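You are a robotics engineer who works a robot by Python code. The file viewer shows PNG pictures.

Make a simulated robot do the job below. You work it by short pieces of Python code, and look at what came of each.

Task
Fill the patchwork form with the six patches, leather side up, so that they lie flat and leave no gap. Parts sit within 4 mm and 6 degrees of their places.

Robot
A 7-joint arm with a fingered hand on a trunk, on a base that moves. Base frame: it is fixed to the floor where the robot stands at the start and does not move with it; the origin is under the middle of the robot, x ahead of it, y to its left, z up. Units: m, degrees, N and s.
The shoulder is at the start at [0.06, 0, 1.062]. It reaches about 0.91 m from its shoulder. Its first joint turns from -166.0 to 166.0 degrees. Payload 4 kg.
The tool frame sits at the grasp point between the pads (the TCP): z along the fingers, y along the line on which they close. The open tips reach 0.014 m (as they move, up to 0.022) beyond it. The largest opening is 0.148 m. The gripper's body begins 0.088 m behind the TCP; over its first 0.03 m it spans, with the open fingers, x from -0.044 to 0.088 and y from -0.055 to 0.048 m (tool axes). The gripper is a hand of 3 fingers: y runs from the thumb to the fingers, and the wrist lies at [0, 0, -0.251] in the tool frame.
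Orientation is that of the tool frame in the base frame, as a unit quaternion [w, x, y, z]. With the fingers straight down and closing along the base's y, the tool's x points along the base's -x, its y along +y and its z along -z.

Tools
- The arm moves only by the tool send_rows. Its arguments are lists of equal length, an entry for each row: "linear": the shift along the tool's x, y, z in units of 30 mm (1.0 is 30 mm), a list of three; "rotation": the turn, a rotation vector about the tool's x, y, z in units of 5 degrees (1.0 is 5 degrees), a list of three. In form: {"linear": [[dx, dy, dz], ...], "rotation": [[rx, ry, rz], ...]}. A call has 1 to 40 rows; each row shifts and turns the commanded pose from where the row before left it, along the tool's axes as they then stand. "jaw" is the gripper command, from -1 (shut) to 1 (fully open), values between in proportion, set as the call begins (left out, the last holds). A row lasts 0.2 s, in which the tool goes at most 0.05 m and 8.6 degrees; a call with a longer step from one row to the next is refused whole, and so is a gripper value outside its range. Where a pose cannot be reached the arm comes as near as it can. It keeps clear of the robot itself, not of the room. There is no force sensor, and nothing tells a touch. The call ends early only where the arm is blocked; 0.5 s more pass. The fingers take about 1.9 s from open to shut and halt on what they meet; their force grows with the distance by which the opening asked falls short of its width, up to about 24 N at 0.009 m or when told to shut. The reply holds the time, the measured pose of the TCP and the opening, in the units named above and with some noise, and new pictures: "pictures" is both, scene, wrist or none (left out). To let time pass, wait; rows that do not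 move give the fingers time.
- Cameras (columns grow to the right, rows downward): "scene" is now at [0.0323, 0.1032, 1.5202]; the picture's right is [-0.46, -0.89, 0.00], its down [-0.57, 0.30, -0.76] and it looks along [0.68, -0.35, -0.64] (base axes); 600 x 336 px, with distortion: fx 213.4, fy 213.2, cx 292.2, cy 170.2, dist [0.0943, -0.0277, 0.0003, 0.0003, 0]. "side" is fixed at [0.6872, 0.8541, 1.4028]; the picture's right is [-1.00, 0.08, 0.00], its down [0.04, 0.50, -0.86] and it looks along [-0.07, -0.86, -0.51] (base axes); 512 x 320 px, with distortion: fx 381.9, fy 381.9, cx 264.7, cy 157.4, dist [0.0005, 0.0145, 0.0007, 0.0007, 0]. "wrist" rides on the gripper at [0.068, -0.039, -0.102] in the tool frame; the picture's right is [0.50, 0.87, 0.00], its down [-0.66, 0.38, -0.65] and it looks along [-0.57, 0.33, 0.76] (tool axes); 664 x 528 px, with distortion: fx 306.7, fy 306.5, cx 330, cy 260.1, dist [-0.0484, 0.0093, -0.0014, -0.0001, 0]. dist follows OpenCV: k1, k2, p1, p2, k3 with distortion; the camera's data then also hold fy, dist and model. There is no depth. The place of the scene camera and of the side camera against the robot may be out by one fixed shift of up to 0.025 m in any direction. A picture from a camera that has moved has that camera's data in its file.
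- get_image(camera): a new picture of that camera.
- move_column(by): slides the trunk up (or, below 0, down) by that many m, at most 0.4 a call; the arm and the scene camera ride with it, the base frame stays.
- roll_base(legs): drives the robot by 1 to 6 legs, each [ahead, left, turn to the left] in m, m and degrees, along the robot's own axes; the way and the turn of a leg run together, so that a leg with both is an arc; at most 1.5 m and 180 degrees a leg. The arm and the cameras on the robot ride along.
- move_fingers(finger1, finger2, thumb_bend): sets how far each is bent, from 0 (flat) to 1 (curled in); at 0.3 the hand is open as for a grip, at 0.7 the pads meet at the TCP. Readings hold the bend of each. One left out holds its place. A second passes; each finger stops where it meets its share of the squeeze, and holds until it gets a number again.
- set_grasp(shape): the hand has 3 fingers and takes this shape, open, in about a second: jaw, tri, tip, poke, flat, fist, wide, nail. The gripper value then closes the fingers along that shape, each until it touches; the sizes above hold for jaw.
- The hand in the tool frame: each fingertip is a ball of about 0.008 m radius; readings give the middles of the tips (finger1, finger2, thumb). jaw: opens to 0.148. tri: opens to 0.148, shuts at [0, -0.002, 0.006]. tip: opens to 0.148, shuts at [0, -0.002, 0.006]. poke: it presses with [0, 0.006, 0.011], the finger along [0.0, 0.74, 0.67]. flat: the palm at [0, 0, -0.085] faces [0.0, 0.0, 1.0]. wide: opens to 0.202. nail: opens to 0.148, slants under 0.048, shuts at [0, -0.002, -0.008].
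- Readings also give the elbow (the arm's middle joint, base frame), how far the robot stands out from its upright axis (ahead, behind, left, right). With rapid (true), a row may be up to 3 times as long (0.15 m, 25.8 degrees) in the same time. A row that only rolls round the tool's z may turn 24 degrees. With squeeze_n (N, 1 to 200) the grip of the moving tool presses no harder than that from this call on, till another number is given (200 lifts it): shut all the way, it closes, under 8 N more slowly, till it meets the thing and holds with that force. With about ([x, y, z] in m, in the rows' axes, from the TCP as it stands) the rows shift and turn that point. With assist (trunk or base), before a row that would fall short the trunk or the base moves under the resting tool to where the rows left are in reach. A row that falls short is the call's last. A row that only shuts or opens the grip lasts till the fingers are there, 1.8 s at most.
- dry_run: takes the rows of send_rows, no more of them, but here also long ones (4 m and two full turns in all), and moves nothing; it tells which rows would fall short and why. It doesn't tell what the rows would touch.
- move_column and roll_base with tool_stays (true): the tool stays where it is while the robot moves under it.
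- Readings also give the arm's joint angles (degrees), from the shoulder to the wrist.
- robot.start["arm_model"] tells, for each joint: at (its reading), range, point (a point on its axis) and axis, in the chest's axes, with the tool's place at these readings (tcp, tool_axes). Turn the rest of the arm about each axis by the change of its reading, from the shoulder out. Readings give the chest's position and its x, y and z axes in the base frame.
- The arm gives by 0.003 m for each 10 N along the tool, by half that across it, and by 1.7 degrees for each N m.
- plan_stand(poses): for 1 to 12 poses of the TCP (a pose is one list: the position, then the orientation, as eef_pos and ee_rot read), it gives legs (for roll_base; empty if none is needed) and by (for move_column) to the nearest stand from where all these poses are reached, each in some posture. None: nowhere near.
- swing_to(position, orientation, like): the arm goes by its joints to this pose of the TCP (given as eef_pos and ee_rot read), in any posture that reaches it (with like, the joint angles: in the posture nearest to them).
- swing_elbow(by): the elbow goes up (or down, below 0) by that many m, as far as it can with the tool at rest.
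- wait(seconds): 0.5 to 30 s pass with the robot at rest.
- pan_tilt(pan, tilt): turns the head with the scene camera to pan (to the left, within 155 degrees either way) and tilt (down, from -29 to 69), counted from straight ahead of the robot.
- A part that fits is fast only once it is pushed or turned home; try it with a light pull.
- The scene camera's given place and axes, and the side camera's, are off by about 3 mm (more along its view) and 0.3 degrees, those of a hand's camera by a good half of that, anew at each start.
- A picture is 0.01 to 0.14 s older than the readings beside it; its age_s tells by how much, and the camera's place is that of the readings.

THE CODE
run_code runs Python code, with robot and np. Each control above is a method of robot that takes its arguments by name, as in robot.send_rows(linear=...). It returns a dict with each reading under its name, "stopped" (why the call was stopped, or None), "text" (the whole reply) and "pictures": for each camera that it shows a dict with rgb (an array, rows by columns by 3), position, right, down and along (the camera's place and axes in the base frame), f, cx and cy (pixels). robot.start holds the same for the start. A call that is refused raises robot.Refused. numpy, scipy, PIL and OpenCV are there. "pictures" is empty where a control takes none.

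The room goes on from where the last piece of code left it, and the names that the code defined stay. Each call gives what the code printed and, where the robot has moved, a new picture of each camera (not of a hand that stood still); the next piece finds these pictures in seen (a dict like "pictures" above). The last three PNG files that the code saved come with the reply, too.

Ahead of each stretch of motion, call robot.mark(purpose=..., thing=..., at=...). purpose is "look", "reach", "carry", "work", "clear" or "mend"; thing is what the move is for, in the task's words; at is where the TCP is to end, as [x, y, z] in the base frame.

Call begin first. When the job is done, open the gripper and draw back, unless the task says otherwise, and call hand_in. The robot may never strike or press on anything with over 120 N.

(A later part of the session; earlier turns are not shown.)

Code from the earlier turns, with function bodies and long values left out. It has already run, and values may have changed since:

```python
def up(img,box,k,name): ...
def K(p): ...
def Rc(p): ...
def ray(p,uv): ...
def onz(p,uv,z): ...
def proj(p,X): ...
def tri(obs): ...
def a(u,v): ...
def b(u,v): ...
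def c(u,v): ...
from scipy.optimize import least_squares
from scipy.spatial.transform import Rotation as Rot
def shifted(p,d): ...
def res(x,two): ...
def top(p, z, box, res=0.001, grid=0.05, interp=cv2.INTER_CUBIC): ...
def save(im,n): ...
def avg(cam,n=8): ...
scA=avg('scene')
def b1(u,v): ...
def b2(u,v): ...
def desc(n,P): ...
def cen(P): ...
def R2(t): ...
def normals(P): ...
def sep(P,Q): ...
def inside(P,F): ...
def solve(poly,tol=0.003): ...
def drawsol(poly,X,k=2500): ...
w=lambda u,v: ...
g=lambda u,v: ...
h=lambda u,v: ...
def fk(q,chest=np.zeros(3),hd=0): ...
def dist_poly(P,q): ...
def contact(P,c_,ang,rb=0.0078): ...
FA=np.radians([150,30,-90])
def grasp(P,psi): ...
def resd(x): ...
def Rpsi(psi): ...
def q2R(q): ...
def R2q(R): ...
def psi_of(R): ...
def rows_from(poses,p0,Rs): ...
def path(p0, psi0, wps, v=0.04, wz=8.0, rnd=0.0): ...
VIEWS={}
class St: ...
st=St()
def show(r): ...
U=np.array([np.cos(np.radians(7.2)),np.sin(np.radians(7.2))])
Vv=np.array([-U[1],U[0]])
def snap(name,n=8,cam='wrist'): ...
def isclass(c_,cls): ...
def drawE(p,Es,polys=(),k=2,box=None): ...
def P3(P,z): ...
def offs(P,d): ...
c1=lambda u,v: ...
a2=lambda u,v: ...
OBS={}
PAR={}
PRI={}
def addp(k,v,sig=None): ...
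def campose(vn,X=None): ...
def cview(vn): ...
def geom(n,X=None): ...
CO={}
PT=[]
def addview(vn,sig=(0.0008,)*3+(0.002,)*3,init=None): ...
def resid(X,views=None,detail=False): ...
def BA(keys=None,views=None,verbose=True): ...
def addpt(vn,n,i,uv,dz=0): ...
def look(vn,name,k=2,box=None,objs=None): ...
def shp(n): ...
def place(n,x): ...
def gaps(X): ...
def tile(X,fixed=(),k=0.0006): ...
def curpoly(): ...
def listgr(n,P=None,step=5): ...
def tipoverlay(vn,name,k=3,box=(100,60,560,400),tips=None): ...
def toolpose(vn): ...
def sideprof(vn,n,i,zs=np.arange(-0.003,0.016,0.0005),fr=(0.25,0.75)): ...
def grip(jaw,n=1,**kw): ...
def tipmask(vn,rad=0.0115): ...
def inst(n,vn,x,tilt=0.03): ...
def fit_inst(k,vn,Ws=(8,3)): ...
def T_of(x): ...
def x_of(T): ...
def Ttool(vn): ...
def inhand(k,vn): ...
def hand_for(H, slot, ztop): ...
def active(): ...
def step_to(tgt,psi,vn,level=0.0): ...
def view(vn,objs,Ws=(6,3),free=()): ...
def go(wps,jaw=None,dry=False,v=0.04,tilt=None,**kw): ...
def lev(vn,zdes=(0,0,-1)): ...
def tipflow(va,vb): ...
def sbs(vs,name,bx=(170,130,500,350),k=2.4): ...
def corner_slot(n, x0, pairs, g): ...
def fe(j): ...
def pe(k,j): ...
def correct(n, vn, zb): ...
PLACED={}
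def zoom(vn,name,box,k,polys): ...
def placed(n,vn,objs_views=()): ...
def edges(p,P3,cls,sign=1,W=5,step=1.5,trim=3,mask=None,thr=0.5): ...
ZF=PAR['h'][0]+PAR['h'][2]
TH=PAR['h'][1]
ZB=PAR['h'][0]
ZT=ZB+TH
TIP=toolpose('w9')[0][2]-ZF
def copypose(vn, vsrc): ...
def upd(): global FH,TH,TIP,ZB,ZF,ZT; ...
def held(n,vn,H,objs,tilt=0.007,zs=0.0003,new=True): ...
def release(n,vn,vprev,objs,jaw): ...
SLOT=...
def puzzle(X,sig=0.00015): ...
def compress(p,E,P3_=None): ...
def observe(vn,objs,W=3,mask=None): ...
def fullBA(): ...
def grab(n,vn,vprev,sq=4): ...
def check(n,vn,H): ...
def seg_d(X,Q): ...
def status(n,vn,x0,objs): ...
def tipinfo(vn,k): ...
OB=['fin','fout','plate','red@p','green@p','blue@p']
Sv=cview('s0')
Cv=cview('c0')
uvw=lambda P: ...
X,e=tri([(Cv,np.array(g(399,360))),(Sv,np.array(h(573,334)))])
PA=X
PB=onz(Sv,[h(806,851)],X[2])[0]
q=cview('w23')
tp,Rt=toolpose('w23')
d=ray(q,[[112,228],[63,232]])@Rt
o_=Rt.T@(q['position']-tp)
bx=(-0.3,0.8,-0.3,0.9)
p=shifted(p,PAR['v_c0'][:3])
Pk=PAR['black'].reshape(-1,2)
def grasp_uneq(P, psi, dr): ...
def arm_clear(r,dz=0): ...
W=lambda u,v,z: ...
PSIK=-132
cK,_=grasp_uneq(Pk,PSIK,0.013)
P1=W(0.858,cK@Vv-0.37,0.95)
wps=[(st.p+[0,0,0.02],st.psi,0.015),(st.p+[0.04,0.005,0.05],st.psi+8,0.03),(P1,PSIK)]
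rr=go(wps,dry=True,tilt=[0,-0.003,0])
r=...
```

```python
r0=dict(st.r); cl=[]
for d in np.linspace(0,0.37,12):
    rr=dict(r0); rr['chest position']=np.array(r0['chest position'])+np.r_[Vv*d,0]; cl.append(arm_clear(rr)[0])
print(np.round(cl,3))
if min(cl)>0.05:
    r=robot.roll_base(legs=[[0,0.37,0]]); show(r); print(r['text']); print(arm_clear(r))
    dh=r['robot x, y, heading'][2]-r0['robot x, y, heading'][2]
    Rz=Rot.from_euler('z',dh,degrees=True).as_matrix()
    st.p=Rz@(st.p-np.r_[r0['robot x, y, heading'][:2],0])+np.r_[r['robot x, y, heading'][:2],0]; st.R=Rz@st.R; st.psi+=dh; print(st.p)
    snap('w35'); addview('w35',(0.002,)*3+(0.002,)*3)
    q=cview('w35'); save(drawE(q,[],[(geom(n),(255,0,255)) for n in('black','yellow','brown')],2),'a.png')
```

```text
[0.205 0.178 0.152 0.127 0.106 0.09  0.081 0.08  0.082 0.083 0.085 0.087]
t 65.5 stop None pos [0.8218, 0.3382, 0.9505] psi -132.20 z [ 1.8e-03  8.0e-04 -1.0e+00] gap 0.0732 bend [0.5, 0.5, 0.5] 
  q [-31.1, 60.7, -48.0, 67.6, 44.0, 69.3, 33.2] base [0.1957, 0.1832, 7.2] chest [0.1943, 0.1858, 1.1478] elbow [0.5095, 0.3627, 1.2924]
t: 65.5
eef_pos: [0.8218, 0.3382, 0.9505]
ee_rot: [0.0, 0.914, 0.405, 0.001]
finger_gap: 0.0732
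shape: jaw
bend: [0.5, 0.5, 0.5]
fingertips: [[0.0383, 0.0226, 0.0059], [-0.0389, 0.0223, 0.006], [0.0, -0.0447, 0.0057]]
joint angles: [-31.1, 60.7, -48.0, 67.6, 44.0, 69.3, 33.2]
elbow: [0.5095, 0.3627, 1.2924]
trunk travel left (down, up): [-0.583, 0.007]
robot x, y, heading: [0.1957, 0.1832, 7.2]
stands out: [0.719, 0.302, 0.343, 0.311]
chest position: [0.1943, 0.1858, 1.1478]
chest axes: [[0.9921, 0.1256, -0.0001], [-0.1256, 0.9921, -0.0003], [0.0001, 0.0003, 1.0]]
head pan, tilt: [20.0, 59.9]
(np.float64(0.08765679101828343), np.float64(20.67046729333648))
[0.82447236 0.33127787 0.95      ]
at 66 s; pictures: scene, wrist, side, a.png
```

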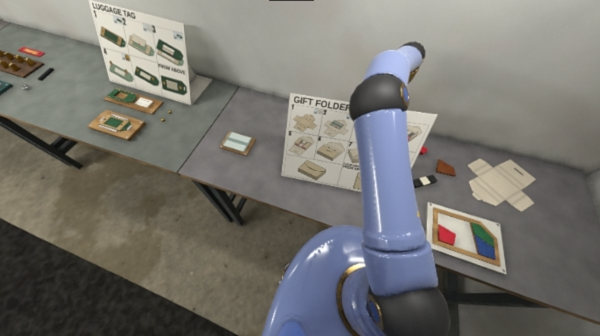

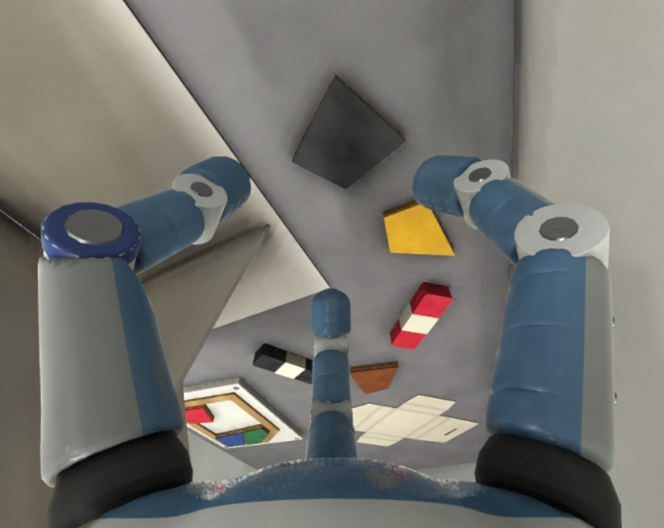

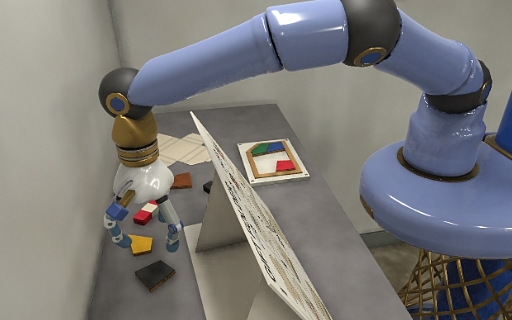

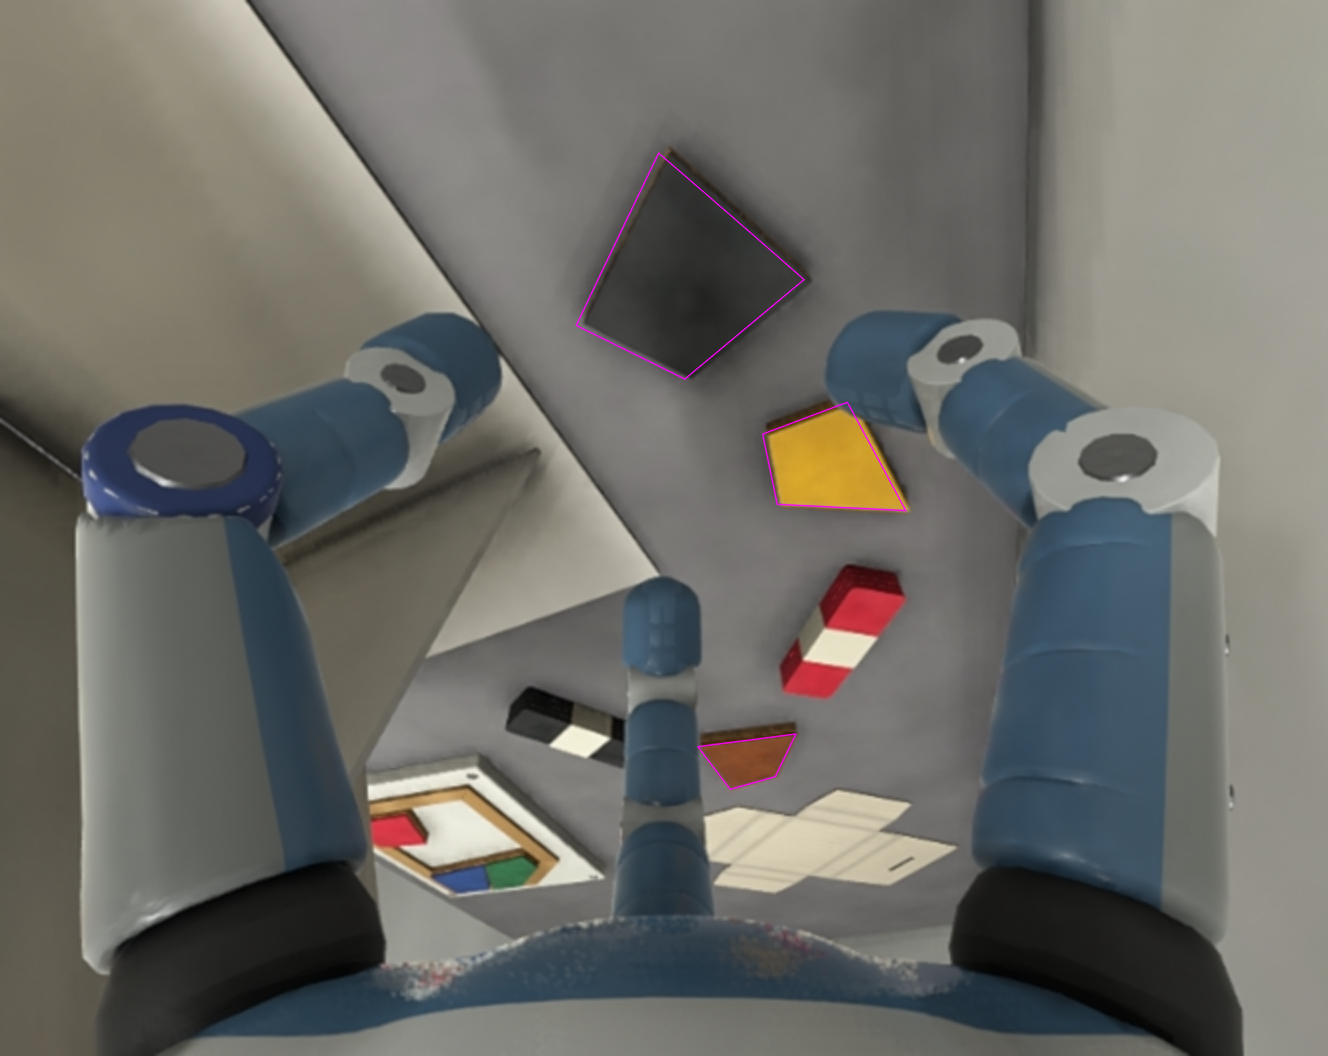

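```python
PT.clear(); m=tipmask('w35')
observe('w35',['black','yellow'],7,m); observe('w35',['brown','fout'],3,m)
BA(['v_w35','black','yellow']); observe('w35',['black','yellow','brown'],3,m); print({n:{i:len(v) for i,v in OBS['w35',n].items()} for n in('black','yellow')})
CO['w35','fout']=[]
fullBA(); look('w35','a.png',4,(270,50,480,280),objs=['black','yellow'])
for n in ('black','yellow'): desc(n,PAR[n].reshape(-1,2))
tp,Rt=toolpose('w35'); print(tp,psi_of(Rt)); st.p=tp.copy()
def predict(tcp,r,swiv=None):
    # elbow on its circle at the present swivel angle; clearance of the forearm over the poster
    _,_,pts,axs=fk(r['joint angles'],np.array(r['chest position']),r['robot x, y, heading'][2]); Sh=pts[1]
    def frame(Wr):
        d=(Wr-Sh)/np.linalg.norm(Wr-Sh); up_=np.array([0,0,1.])-d*d[2]; up_/=np.linalg.norm(up_); return d,up_,np.cross(up_,d)
    d,up_,lf=frame(pts[5]); sw=np.arctan2(-axs[4]@lf,-axs[4]@up_) if swiv is None else np.radians(swiv)
    Wr=np.array(tcp)+[0,0,0.251]; d,up_,lf=frame(Wr); L=np.linalg.norm(Wr-Sh); an=np.arccos((L*L+0.3255**2-0.3387**2)/(2*L*0.3255))+np.radians(6.45)
    back=-d*np.cos(an)+np.sin(an)*(up_*np.cos(sw)+lf*np.sin(sw)); E=PA+np.linspace(0,1,200)[:,None]*(PB-PA)
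    return round(np.degrees(sw)),round(min(np.linalg.norm(E-(Wr+back*t_),axis=1).min()-np.interp(t_,[0,0.1,0.19,0.33],[0.034,0.034,0.043,0.043]) for t_ in np.arange(0,0.33,0.01)),3)
for n in('black','yellow'):
    print(n,[predict(np.r_[cen(PAR[n].reshape(-1,2))+([-.005,.004] if n=='black' else [-.003,0]),0.8657],st.r,sw) for sw in(None,30,15,0,-20)])
```

```text
rms px 0.21 big [(('s0', 'fout', 4), np.float64(-1.2)), (('w1', 'plate', 0), np.float64(-1.2)), (('w7', 'plate', 1), np.float64(-1.6)), (('w7', 'plate', 1), np.float64(-1.5))]
{'black': {0: 43, 1: 39, 2: 51, 3: 63}, 'yellow': {0: 22, 1: 23, 2: 42, 3: 30}}
rms px 0.19 big [(('s0', 'fout', 4), np.float64(-1.1)), (('w1', 'plate', 0), np.float64(-1.1)), (('w7', 'plate', 1), np.float64(-1.5)), (('w7', 'plate', 1), np.float64(-1.5)), (('w22', 'green@p', 4), np.float64(0.9))]
{'mount': [-0.72, -0.44, 1.4, -3.55, 0.41, -0.32], 'h': [850.62, 9.28, 11.48, 4.43], 'fw': [13.33], 'gap': [1.24, 1.51]} puzzle res mm 0.1
black area 2527 c [0.8303 0.341 ]
   v [0.8323 0.3797] ang 80.9 edge 56.1 dir -131.5
   v [0.7951 0.3377] ang 89.9 edge 40.6 dir -41.5
   v [0.8254 0.3108] ang 108.1 edge 49.6 dir 30.4
   v [0.8682 0.3359] ang 81.0 edge 56.7 dir 129.4
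yellow area 1867 c [0.8708 0.2629]
   v [0.8808 0.2891] ang 99.3 edge 32.7 dir -167.7
   v [0.8488 0.2822] ang 99.1 edge 34.7 dir -86.8
   v [0.8508 0.2475] ang 109.0 edge 54.3 dir -15.8
   v [0.903  0.2328] ang 52.7 edge 60.5 dir 111.5
[0.82071839 0.33654963 0.95145183] -132.22850612207833
black [(41, np.float64(0.023)), (30, np.float64(0.028)), (15, np.float64(0.033)), (0, np.float64(0.034)), (-20, np.float64(0.032))]
yellow [(41, np.float64(0.024)), (30, np.float64(0.029)), (15, np.float64(0.034)), (0, np.float64(0.035)), (-20, np.float64(0.031))]
at 66 s; pictures: a.png
```

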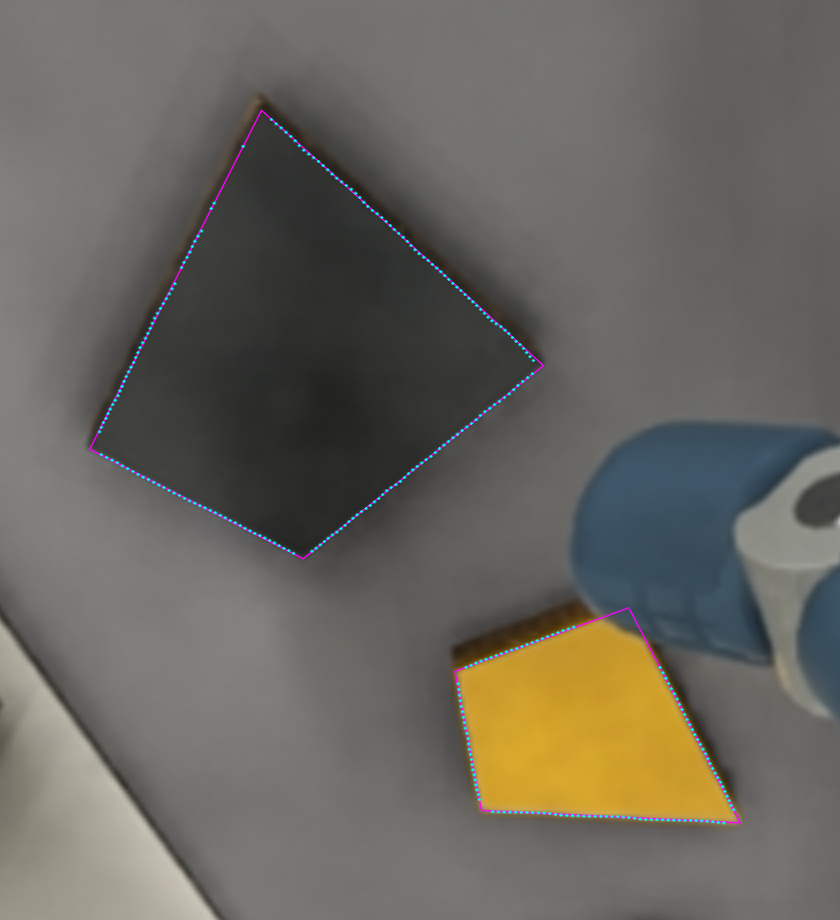

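```python
PSIK=-137; cK,cs=grasp_uneq(PAR['black'].reshape(-1,2),PSIK,0.013); print(cK,[(round(k[0]*1e3,1),round(k[1]),round(k[2]*1e3),k[3]) for k in cs])
robot.mark(purpose="reach",thing="black patch",at=[float(cK[0]),float(cK[1]),0.866])
r=robot.swing_elbow(by=0.04); show(r); print(predict(np.r_[cK,0.8657],r))
r=go([(np.r_[cK,0.889],PSIK)],v=0.022)
print(arm_clear(r),predict(np.r_[cK,0.8657],r))
view('w36',['black','yellow'],(7,3)); look('w36','a.png',3,(200,60,500,340))
```

```text
[0.82556927 0.34647921] [(36.9, 26, 19, 3), (36.9, -24, 8, 1), (23.9, 5, 27, 0)]
t 66.7 stop None pos [0.8214, 0.3373, 0.951] psi -132.10 z [ 0.0037  0.0016 -1.    ] gap 0.0732 bend [0.5, 0.5, 0.5] 
  q [-12.0, 52.0, -9.1, 67.6, 8.2, 60.9, 51.9] base [0.1958, 0.1829, 7.2] chest [0.193, 0.1854, 1.1486] elbow [0.5284, 0.2821, 1.3283]
(7, np.float64(0.033))
t 68.2 stop None pos [0.8264, 0.3475, 0.8884] psi -137.08 z [ 1.9e-03  7.0e-04 -1.0e+00] gap 0.0732 bend [0.5, 0.5, 0.5] 
  q [-13.1, 58.9, -9.6, 65.9, 10.1, 55.8, 56.7] base [0.1958, 0.1829, 7.2] chest [0.1927, 0.1858, 1.1485] elbow [0.542, 0.2942, 1.2906]
  rows 5 tips [[0.0383, 0.0226, 0.0059], [-0.0389, 0.0223, 0.006], [0.0, -0.0447, 0.0057]]
(np.float64(0.049660717890153555), np.float64(34.035738790555996)) (8, np.float64(0.033))
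rms px 0.32 big [(('w36', 'black', 0), np.float64(1.2))]
w36 tool [0.825  0.3462 0.889 ] psi -137.14 z [-4.e-04  1.e-03 -1.e+00] corr [-0.1 -0.3 -0.2  0.5  0.7 -0.3] {'black': {0: 51, 1: 48, 2: 56, 3: 64}, 'yellow': {0: 38, 1: 23, 2: 53, 3: 41}}
at 68 s; pictures: scene, wrist, side, a.png
```

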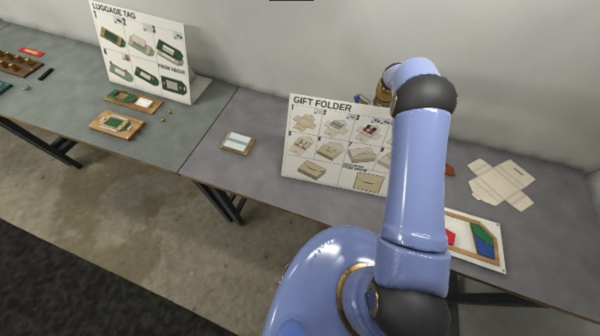

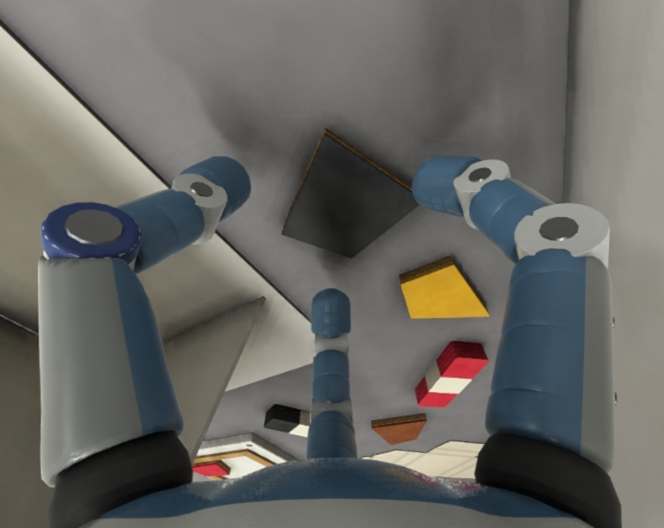

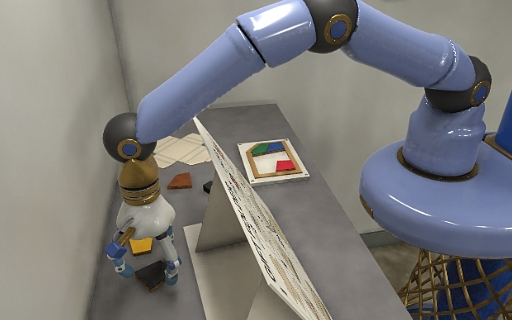

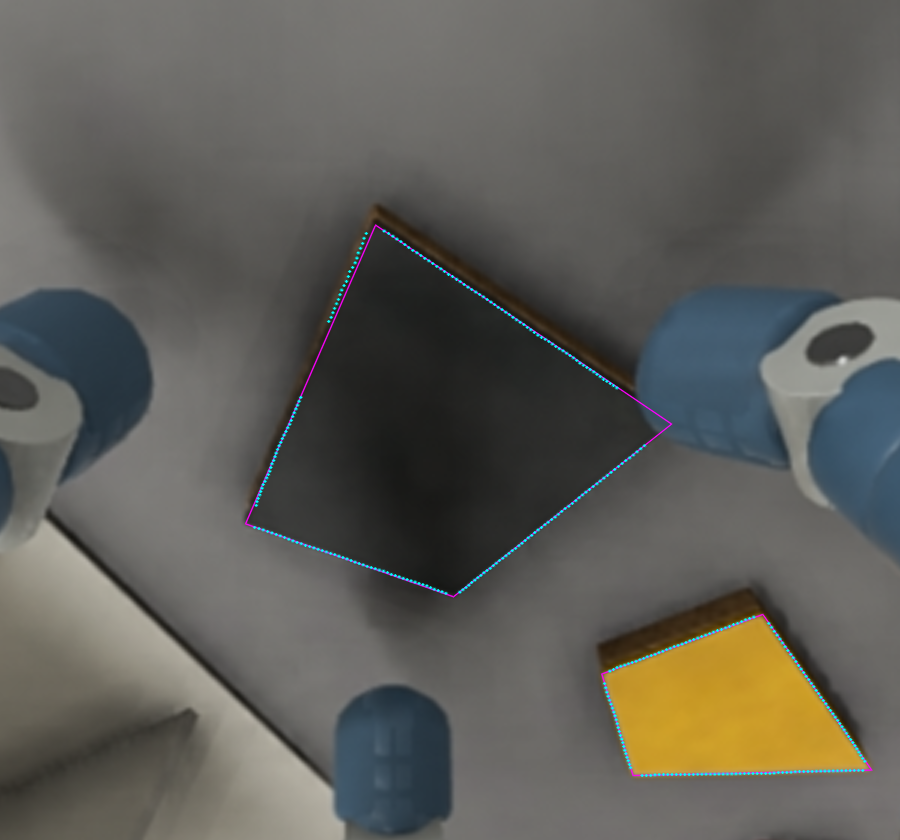

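```python
CO['w36','black']=[x for x in CO['w36','black'] if x[0]!=0]; BA(['v_w36'],['w36'])
tgt=np.r_[cK,ZB+TIP-0.0001]
r=go([step_to(tgt,PSIK,'w36')],v=0.014,tilt=lev('w36')); print(arm_clear(r))
view('w37',['black','yellow'],(4,3)); e=(toolpose('w37')[0]-tgt)*1e3; print('err',e.round(2),tipflow('w36','w37'))
if abs(e[2])<0.7 and np.linalg.norm(e[:2])<1.6 and not r['stopped']:
    H=grab('black','w38','w37'); look('w38','a.png',3,(200,100,500,340),objs=['black@w38'])
```

```text
rms px 0.11 big []
t 69.3 stop None pos [0.8263, 0.3482, 0.8651] psi -137.08 z [ 1.9e-03  7.0e-04 -1.0e+00] gap 0.0732 bend [0.5, 0.5, 0.5] 
  q [-12.8, 61.5, -9.4, 65.3, 10.3, 53.8, 56.6] base [0.1958, 0.1829, 7.2] chest [0.1927, 0.1858, 1.1486] elbow [0.5469, 0.2923, 1.2773]
  rows 4 tips [[0.0397, 0.0223, 0.0059], [-0.0389, 0.0223, 0.006], [0.0, -0.0447, 0.0057]]
(np.float64(0.0333576778199212), np.float64(36.03267444188807))
rms px 0.10 big []
w37 tool [0.826  0.3463 0.8657] psi -137.13 z [ 0.001  0.002 -1.   ] corr [-0.4 -0.3 -0.3 -0.4 -0.7 -0.6] {'black': {0: 53, 1: 46, 2: 67, 3: 80}, 'yellow': {0: 42, 1: 23, 2: 52, 3: 33}}
err [ 0.47 -0.17  0.15] [[-0.27000001072883606, -0.3799999952316284], [-0.5400000214576721, -0.029999999329447746], [-0.05999999865889549, -0.07000000029802322]]
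t 71.3 stop None pos [0.8263, 0.3478, 0.8668] psi -137.08 z [ 7.0e-04 -1.9e-03 -1.0e+00] gap 0.0451 bend [0.55, 0.55, 0.61] 
  q [-12.9, 61.5, -9.4, 65.3, 10.2, 53.9, 56.6] base [0.1958, 0.1829, 7.2] chest [0.1927, 0.1857, 1.1485] elbow [0.5469, 0.2923, 1.2773]
  tips [[0.0317, 0.018, 0.0058], [-0.0318, 0.0186, 0.006], [0.0, -0.024, 0.0061]]
black@w38 {0: 39, 1: 27, 2: 68, 3: 42} rms 0.24 sd [0.12 0.2  4.35 0.22 3.66 3.21]
moved [ 0.9  0.3 14.3  0.3 -1.3 -2.3]
  in hand: xy mm [-1.81  6.58] yaw 137.95 top below TCP mm 5.57 tilt deg [ 0.19 -0.07]
at 71 s; pictures: scene, wrist, side, a.png
```

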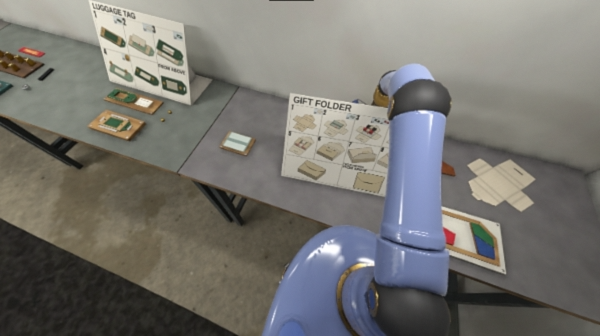

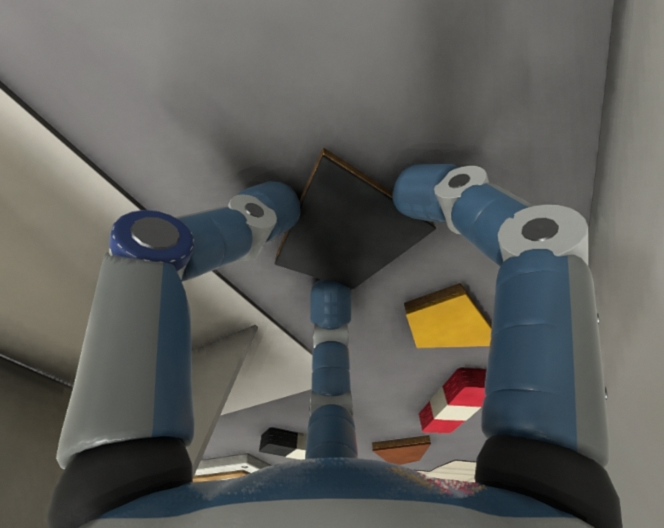

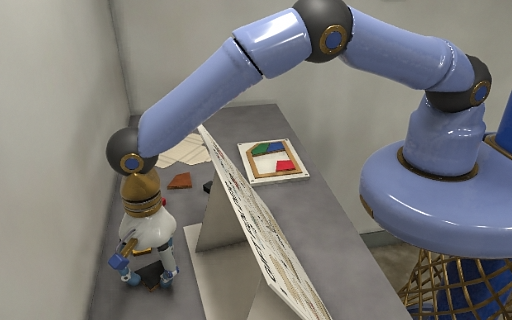

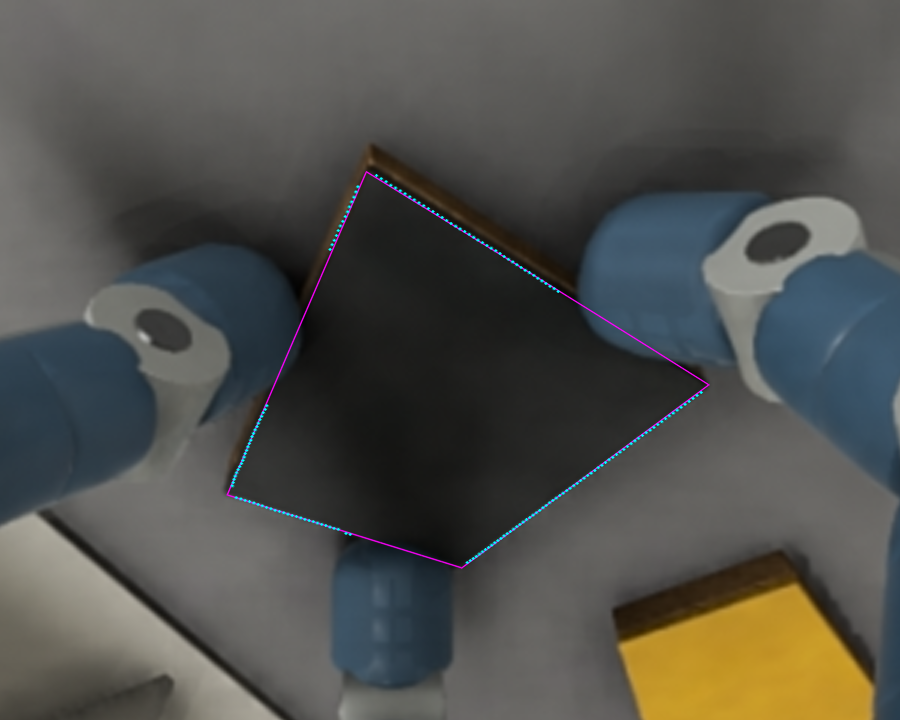

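```python
bf=onz(Cv,[g(503,553),g(95,785)],ZB); sf=onz(Sv,[h(586,756)],ZB+0.003)[0]
ss,tt=np.meshgrid(np.linspace(0,1,60),np.linspace(0,1,40))
POST=((1-tt)[...,None]*(bf[0]+ss[...,None]*(bf[1]-bf[0]))+tt[...,None]*(PA+ss[...,None]*(PB-PA))).reshape(-1,3)
stop_=PA+(PB-PA)*0.2+((bf[0]-PA)*0.1); POST=np.vstack([POST,np.linspace(sf,stop_,50)])
HS=[([0.0678,-0.0392,-0.108],0.024),([0.08,-0.046,-0.12],0.016),([0,0,-0.11],0.052),([0,0,-0.15],0.04),([0,0,-0.2],0.037),([0,0,-0.251],0.036)]
for d in([.866,.5,0],[-.866,.5,0],[0,-1,0]): HS+=[(np.array(d)*0.061+[0,0,-0.047],0.013),(np.array(d)*0.05+[0,0,-0.012],0.012),(np.array(d)*0.045+[0,0,-0.09],0.014)]
def handclear(wps,v=0.04):
    a_=[];b_=[];c_=[]
    for p_,R_ in path(st.p,st.psi,wps,v):
        a_.append(min(np.linalg.norm(POST-(p_+R_@np.array(x)),axis=1).min()-rad for x,rad in HS)); b_.append(min(0.973-(p_+R_@np.array(x))[:2]@U-rad for x,rad in HS)); c_.append(predict(p_,st.r,35)[1])
    print('poster',np.round(a_,3),'\nwall',np.round(b_,3),'\nforearm',np.round(c_,3)); return min(a_),min(b_)
PRI['black@w38'][1][3]=0.0001; fit_inst('black@w38','w38',(3,)); H=inhand('black@w38','w38'); CO['w38','black@w38']=[]
for n in PLACED: SLOT[n]=PAR[PLACED[n]].copy()
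SLOT['black']=corner_slot('black',PAR['nom_black'],[(0,fe(4)),(1,fe(0)),(2,pe('red@p',0))],[0.0013,0.0014,0.0018])
robot.mark(purpose="carry",thing="black patch",at=[float(SLOT['black'][0]),float(SLOT['black'][1]),0.882])
r=go([(st.p+[0,0,0.010],st.psi,0.008),(st.p+np.r_[-0.008*Vv,0.032],st.psi,0.02)])
check('black','w39',H); sbs(['w38','w39'],'a.png',(250,130,450,320),4)
hand_for.near=-268
pp,ps=hand_for(H,SLOT['black'],ZF+TH+0.015); print(pp,ps)
wps=[(W(0.862,0.17,0.93),st.psi),(W(0.855,0.03,0.935),st.psi-8),(W(0.78,-0.05,0.93),-178),(pp+[0.02,0,0.018],ps+8),(pp,ps,0.02)]
handclear(wps,0.035); rr=go(wps,dry=True,v=0.035)
```

```text
black@w38 {0: 39, 1: 27, 2: 68, 3: 42} rms 0.27 sd [0.11 0.13 4.44 0.1  3.49 3.26]
  in hand: xy mm [-1.64  6.67] yaw 137.89 top below TCP mm 5.79 tilt deg [ 0.23 -0.13]
  slot black [0.5966 0.008 ] 229.1 gap err [ 0.16  0.16 -0.07 -0.04  0.21  0.12]
t 72.6 stop None pos [0.8282, 0.3406, 0.8973] psi -137.08 z [ 1.9e-03  7.0e-04 -1.0e+00] gap 0.0457 bend [0.54, 0.55, 0.61] 
  q [-12.2, 58.2, -9.7, 65.8, 10.0, 56.6, 55.9] base [0.1958, 0.1829, 7.2] chest [0.1928, 0.1858, 1.1485] elbow [0.5403, 0.2884, 1.2941]
  rows 5 tips [[0.0317, 0.018, 0.0058], [-0.0315, 0.0182, 0.0065], [0.0004, -0.0238, 0.005]]
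black@w39 {0: 42, 1: 27, 2: 66, 3: 42} rms 0.33 sd [0.15 0.25 4.38 0.3  6.06 4.1 ]
  in hand: xy mm [-1.77  6.76] yaw 138.17 top below TCP mm 5.46 tilt deg [-0.07 -0.45]
[0.60324363 0.00982275 0.89217537] -268.772150720528
poster [0.051 0.052 0.051 0.046 0.051 0.054 0.065 0.074 0.078 0.085 0.094 0.101
 0.102 0.101 0.101 0.103 0.105 0.108 0.112 0.117 0.117 0.118 0.116 0.115
 0.114] 
wall [0.036 0.037 0.037 0.038 0.04  0.042 0.045 0.055 0.065 0.074 0.084 0.095
 0.107 0.119 0.133 0.149 0.167 0.186 0.206 0.228 0.251 0.272 0.286 0.296
 0.3  ] 
forearm [0.052 0.059 0.068 0.071 0.07  0.069 0.073 0.08  0.086 0.096 0.108 0.117
 0.123 0.127 0.132 0.138 0.145 0.152 0.16  0.169 0.178 0.186 0.193 0.196
 0.197]
25 every row is in reach
fingertips at the last pose, as now bent (base frame): [[0.587, -0.021, 0.886], [0.585, 0.042, 0.886], [0.627, 0.012, 0.887]]
at 73 s; pictures: scene, wrist, side, a.png
```

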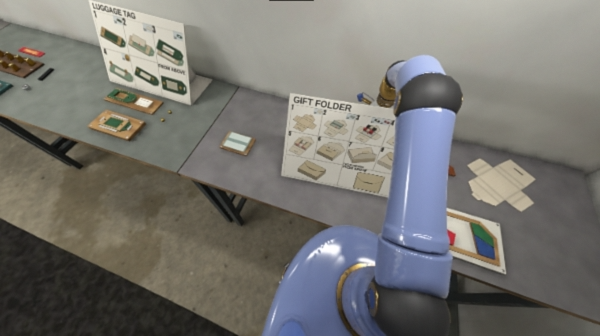

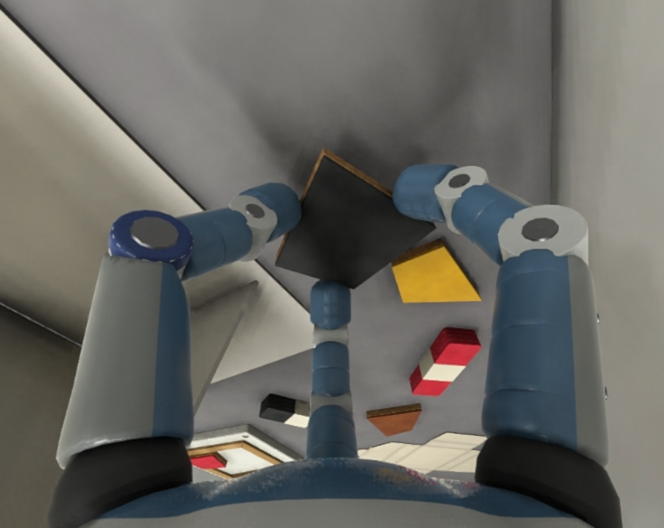

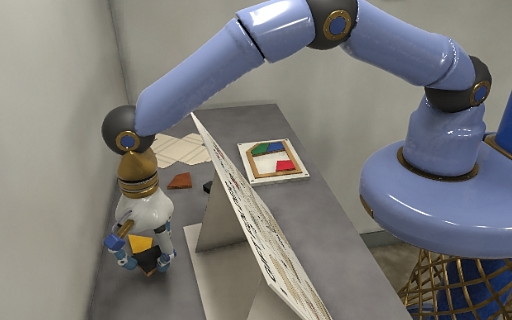

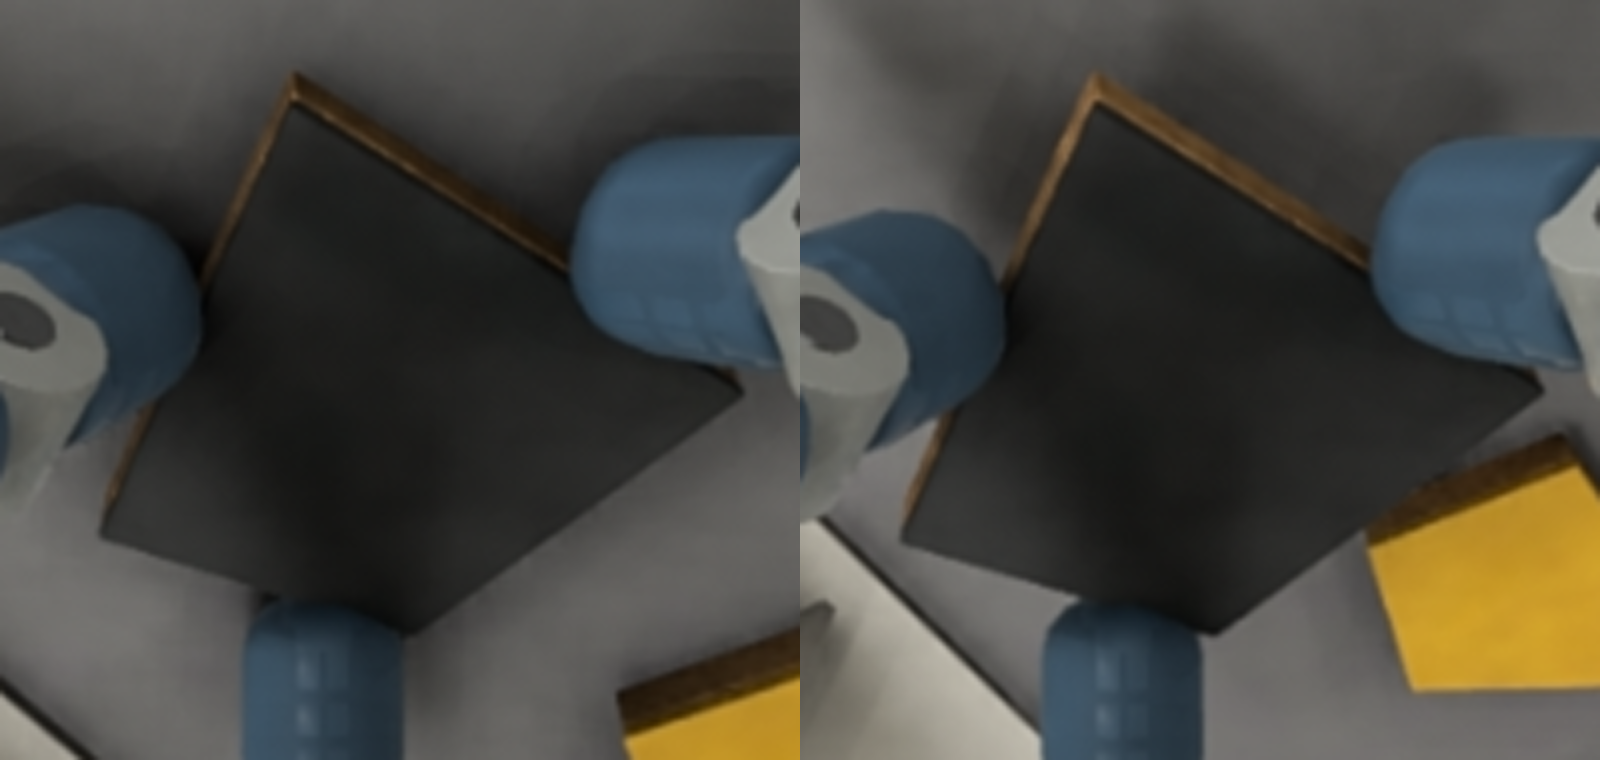

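```python
r=go(wps,v=0.035)
H40=held('black','w40',H,OB,zs=0.00015,tilt=0.005); look('w40','a.png',2)
```

```text
t 77.9 stop None pos [0.6034, 0.0097, 0.8921] psi 91.30 z [-0.      0.0028 -1.    ] gap 0.0457 bend [0.55, 0.55, 0.61] 
  q [3.5, 38.8, -37.5, 119.7, 41.7, 35.2, 115.5] base [0.1958, 0.1829, 7.2] chest [0.1928, 0.1857, 1.1485] elbow [0.4883, 0.1829, 1.3938]
  rows 25 tips [[0.0317, 0.018, 0.0058], [-0.0305, 0.017, 0.0057], [0.0004, -0.0238, 0.005]]
rms px 0.74 big [(('w40', 'fin', 0), np.float64(4.0)), (('w40', 'fin', 0), np.float64(1.2))]
w40 tool [0.6018 0.0106 0.893 ] psi 91.25 z [ 5.0e-04  4.8e-03 -1.0e+00] corr [-1.4  0.1 -0.8  2.9 -0.2 -0.4] {'fin': {0: 8, 1: 16}, 'fout': {0: 39, 1: 41, 4: 27}, 'plate': {1: 24, 2: 55, 3: 32}, 'red@p': {1: 42, 2: 43}, 'green@p': {0: 72, 1: 42, 4: 29}, 'blue@p': {0: 79, 1: 45, 3: 44}}
black@w40 {0: 50, 1: 25, 2: 66, 3: 42} rms 0.62 sd [0.12 0.17 5.54 0.14 4.05 4.29]
  in hand: xy mm [-1.71  7.17] yaw 137.96 top below TCP mm 5.85 tilt deg [-0.46 -0.66]
ERR mm [-1.93  0.72] deg 0.09 bottom above floor mm 15.7 tips above floor 15.8 tilt [ 0.94 -0.47]
  gaps to frame [ 0.3 38.9 94.7 45.3  3.2] {'red': -0.1, 'green': 36.2, 'blue': 48.8}
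at 78 s; pictures: scene, wrist, side, a.png
```

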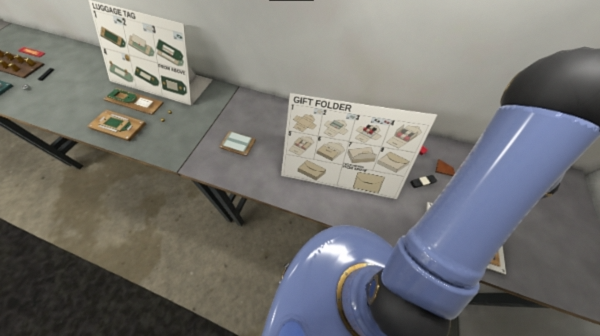

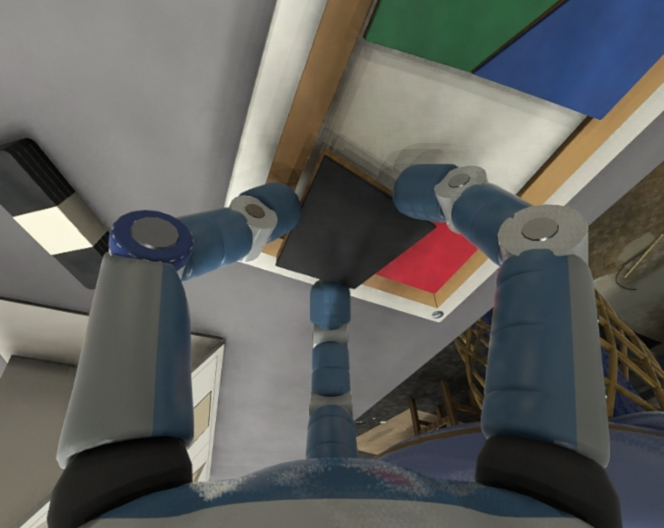

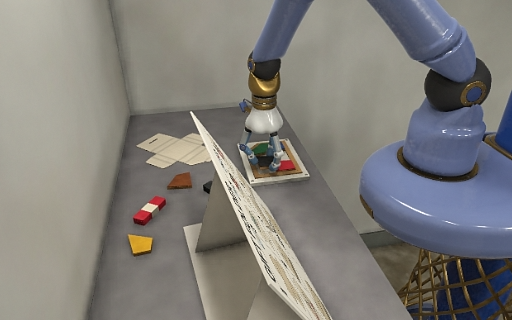

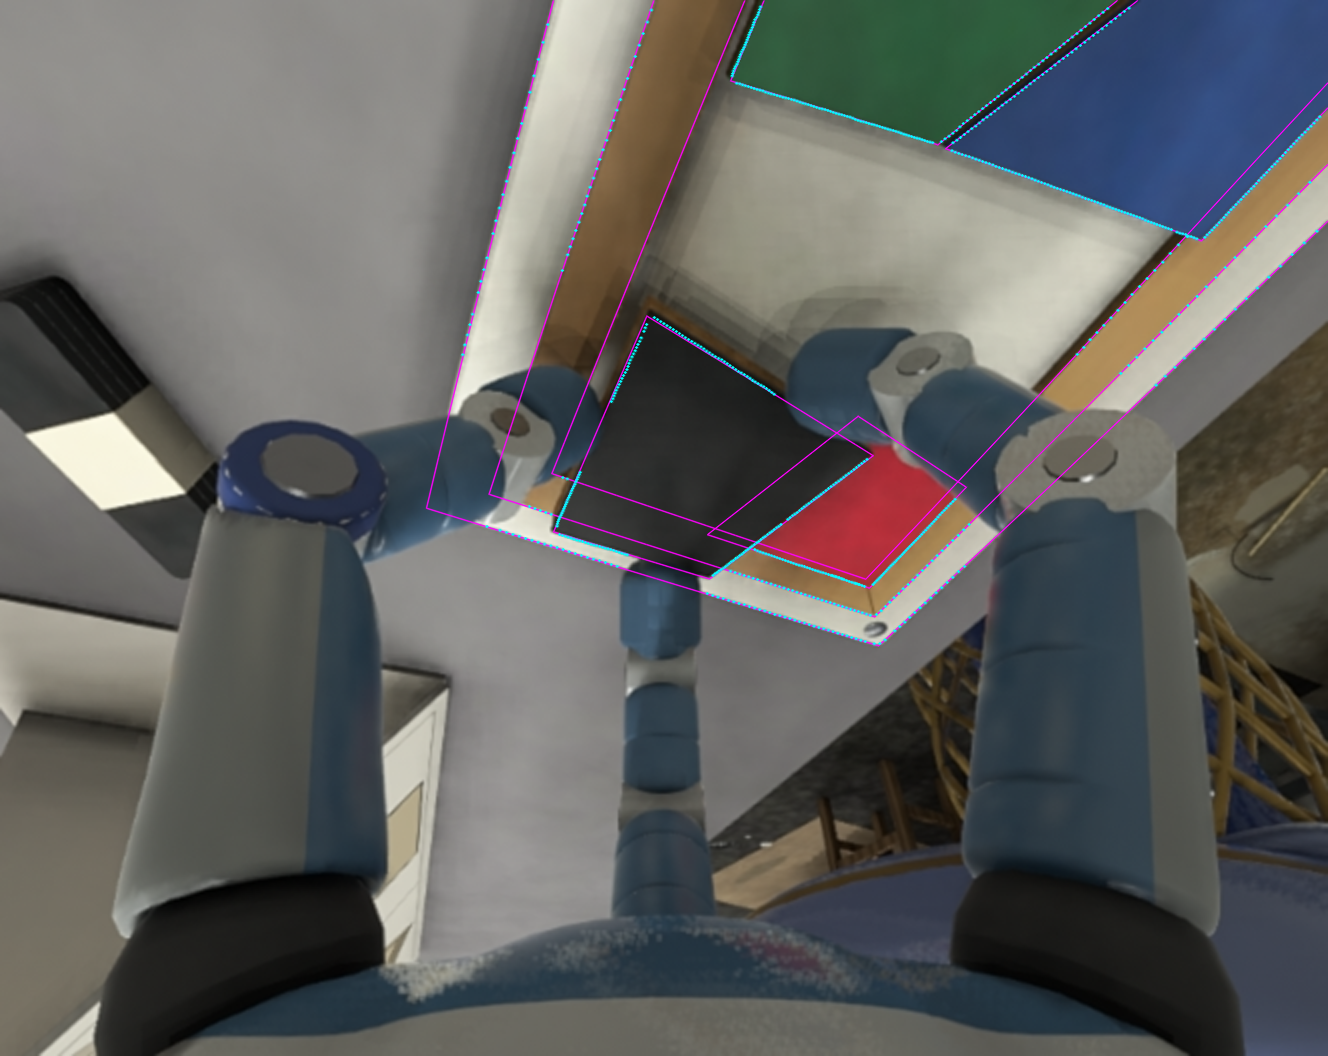

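```python
def prune(vn,keys,lim=0.9):
    for it in range(4):
        r_,lab=resid(PAR,[vn],True); own=[(abs(x),l) for x,l in zip(r_,lab) if (l[1] in keys or keys[0][0:2]=='v_')]
        if not own: return
        w_=max(own)
        if w_[0]<lim: return
        CO[vn,w_[1][1]]=[x for x in CO[vn,w_[1][1]] if x[0]!=w_[1][2]]; print('  dropped',w_[1],round(w_[0],1)); BA(keys,[vn],verbose=False)
def view(vn,objs,Ws=(6,3),free=()):
    snap(vn); addview(vn,(0.0015,)*3+(0.002,)*3); m=tipmask(vn)
    for W_ in Ws: observe(vn,objs,W_,m); SD=BA(['v_'+vn],[vn],verbose=False)
    prune(vn,['v_'+vn]); tp,Rt=toolpose(vn); print(vn,'tool',tp.round(4),'psi %.2f'%psi_of(Rt),'z',Rt[:,2].round(4),'rms %.2f'%resid(PAR,[vn],True)[0].std(),'sd',SD['v_'+vn][:3].round(2))
SKIP={'black':[0]}
def fit_inst(k,vn,Ws=(8,3)):
    m=tipmask(vn)
    for W_ in Ws:
        observe(vn,[k],W_,m); CO[vn,k]=[x for x in CO[vn,k] if x[0] not in SKIP.get(k.split('@')[0],[])]; SD=BA([k],[vn],verbose=False)
    print(k,{i:len(v) for i,v in OBS[vn,k].items()},'res',[(l[2],round(float(x),1)) for x,l in zip(*resid(PAR,[vn],True)) if l[1]==k])
prune('w40',['v_w40']); BA(['v_w40','blue@p','green@p','red@p'],verbose=False)
H40=held('black','w40',H,OB,zs=0.00015,tilt=0.005,new=False)
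SLOT['black']=corner_slot('black',PAR['nom_black'],[(0,fe(4)),(1,fe(0)),(2,pe('red@p',0))],[0.0010,0.0013,0.0018])
P1,ps1=correct('black','w40',0.0054)
r=go([(np.r_[P1[:2],st.p[2]-0.003],ps1,0.004),(P1,ps1,0.006)])
H41=held('black','w41',H40,OB,zs=0.00015,tilt=0.005); sbs(['w40','w41'],'a.png',(250,130,450,320),4)
```

```text
dropped ('w40', 'fin', 0) 4.0
black@w40 {0: 49, 1: 25, 2: 68, 3: 43} res [(1, 0.2), (1, 0.3), (2, 0.0), (2, -0.1), (3, 1.4), (3, 0.7)]
  in hand: xy mm [-1.66  6.67] yaw 138.21 top below TCP mm 5.69 tilt deg [ 0.1  -0.58]
ERR mm [-1.41  0.79] deg 0.34 bottom above floor mm 15.9 tips above floor 15.8 tilt [0.86 0.08]
  gaps to frame [ 0.2 39.5 94.8 44.9  2.6] {'red': 0.4, 'green': 36.2, 'blue': 48.9}
  slot black [0.5968 0.0082] 229.1 gap err [ 0.29  0.27 -0.1  -0.08  0.34  0.24]
t 79.2 stop None pos [0.6053, 0.0105, 0.8821] psi 90.97 z [-0.      0.0028 -1.    ] gap 0.0457 bend [0.55, 0.55, 0.61] 
  q [4.5, 40.5, -36.2, 119.1, 43.1, 34.2, 114.9] base [0.1958, 0.1829, 7.2] chest [0.1928, 0.1857, 1.1485] elbow [0.4924, 0.18, 1.3845]
  rows 5 tips [[0.0317, 0.018, 0.0058], [-0.0305, 0.017, 0.0057], [0.0004, -0.0238, 0.005]]
  dropped ('w41', 'red@p', 0) 1.5
w41 tool [0.6044 0.0098 0.8822] psi 90.92 z [ 1.0e-04  4.1e-03 -1.0e+00] rms 0.13 sd [0.13 0.14 0.16]
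black@w41 {0: 51, 1: 25, 2: 68, 3: 42} res [(1, 0.1), (1, 0.3), (2, 0.0), (2, -0.0), (3, 0.9), (3, 0.4)]
  in hand: xy mm [-1.77  6.66] yaw 137.93 top below TCP mm 5.62 tilt deg [-0.01 -0.93]
ERR mm [ 0.99 -0.21] deg -0.26 bottom above floor mm 5.1 tips above floor 5.0 tilt [ 1.17 -0.  ]
  gaps to frame [ 1.5 41.7 93.3 42.4  0.2] {'red': 2.9, 'green': 35.1, 'blue': 48.2}
at 79 s; pictures: scene, wrist, side, a.png
```

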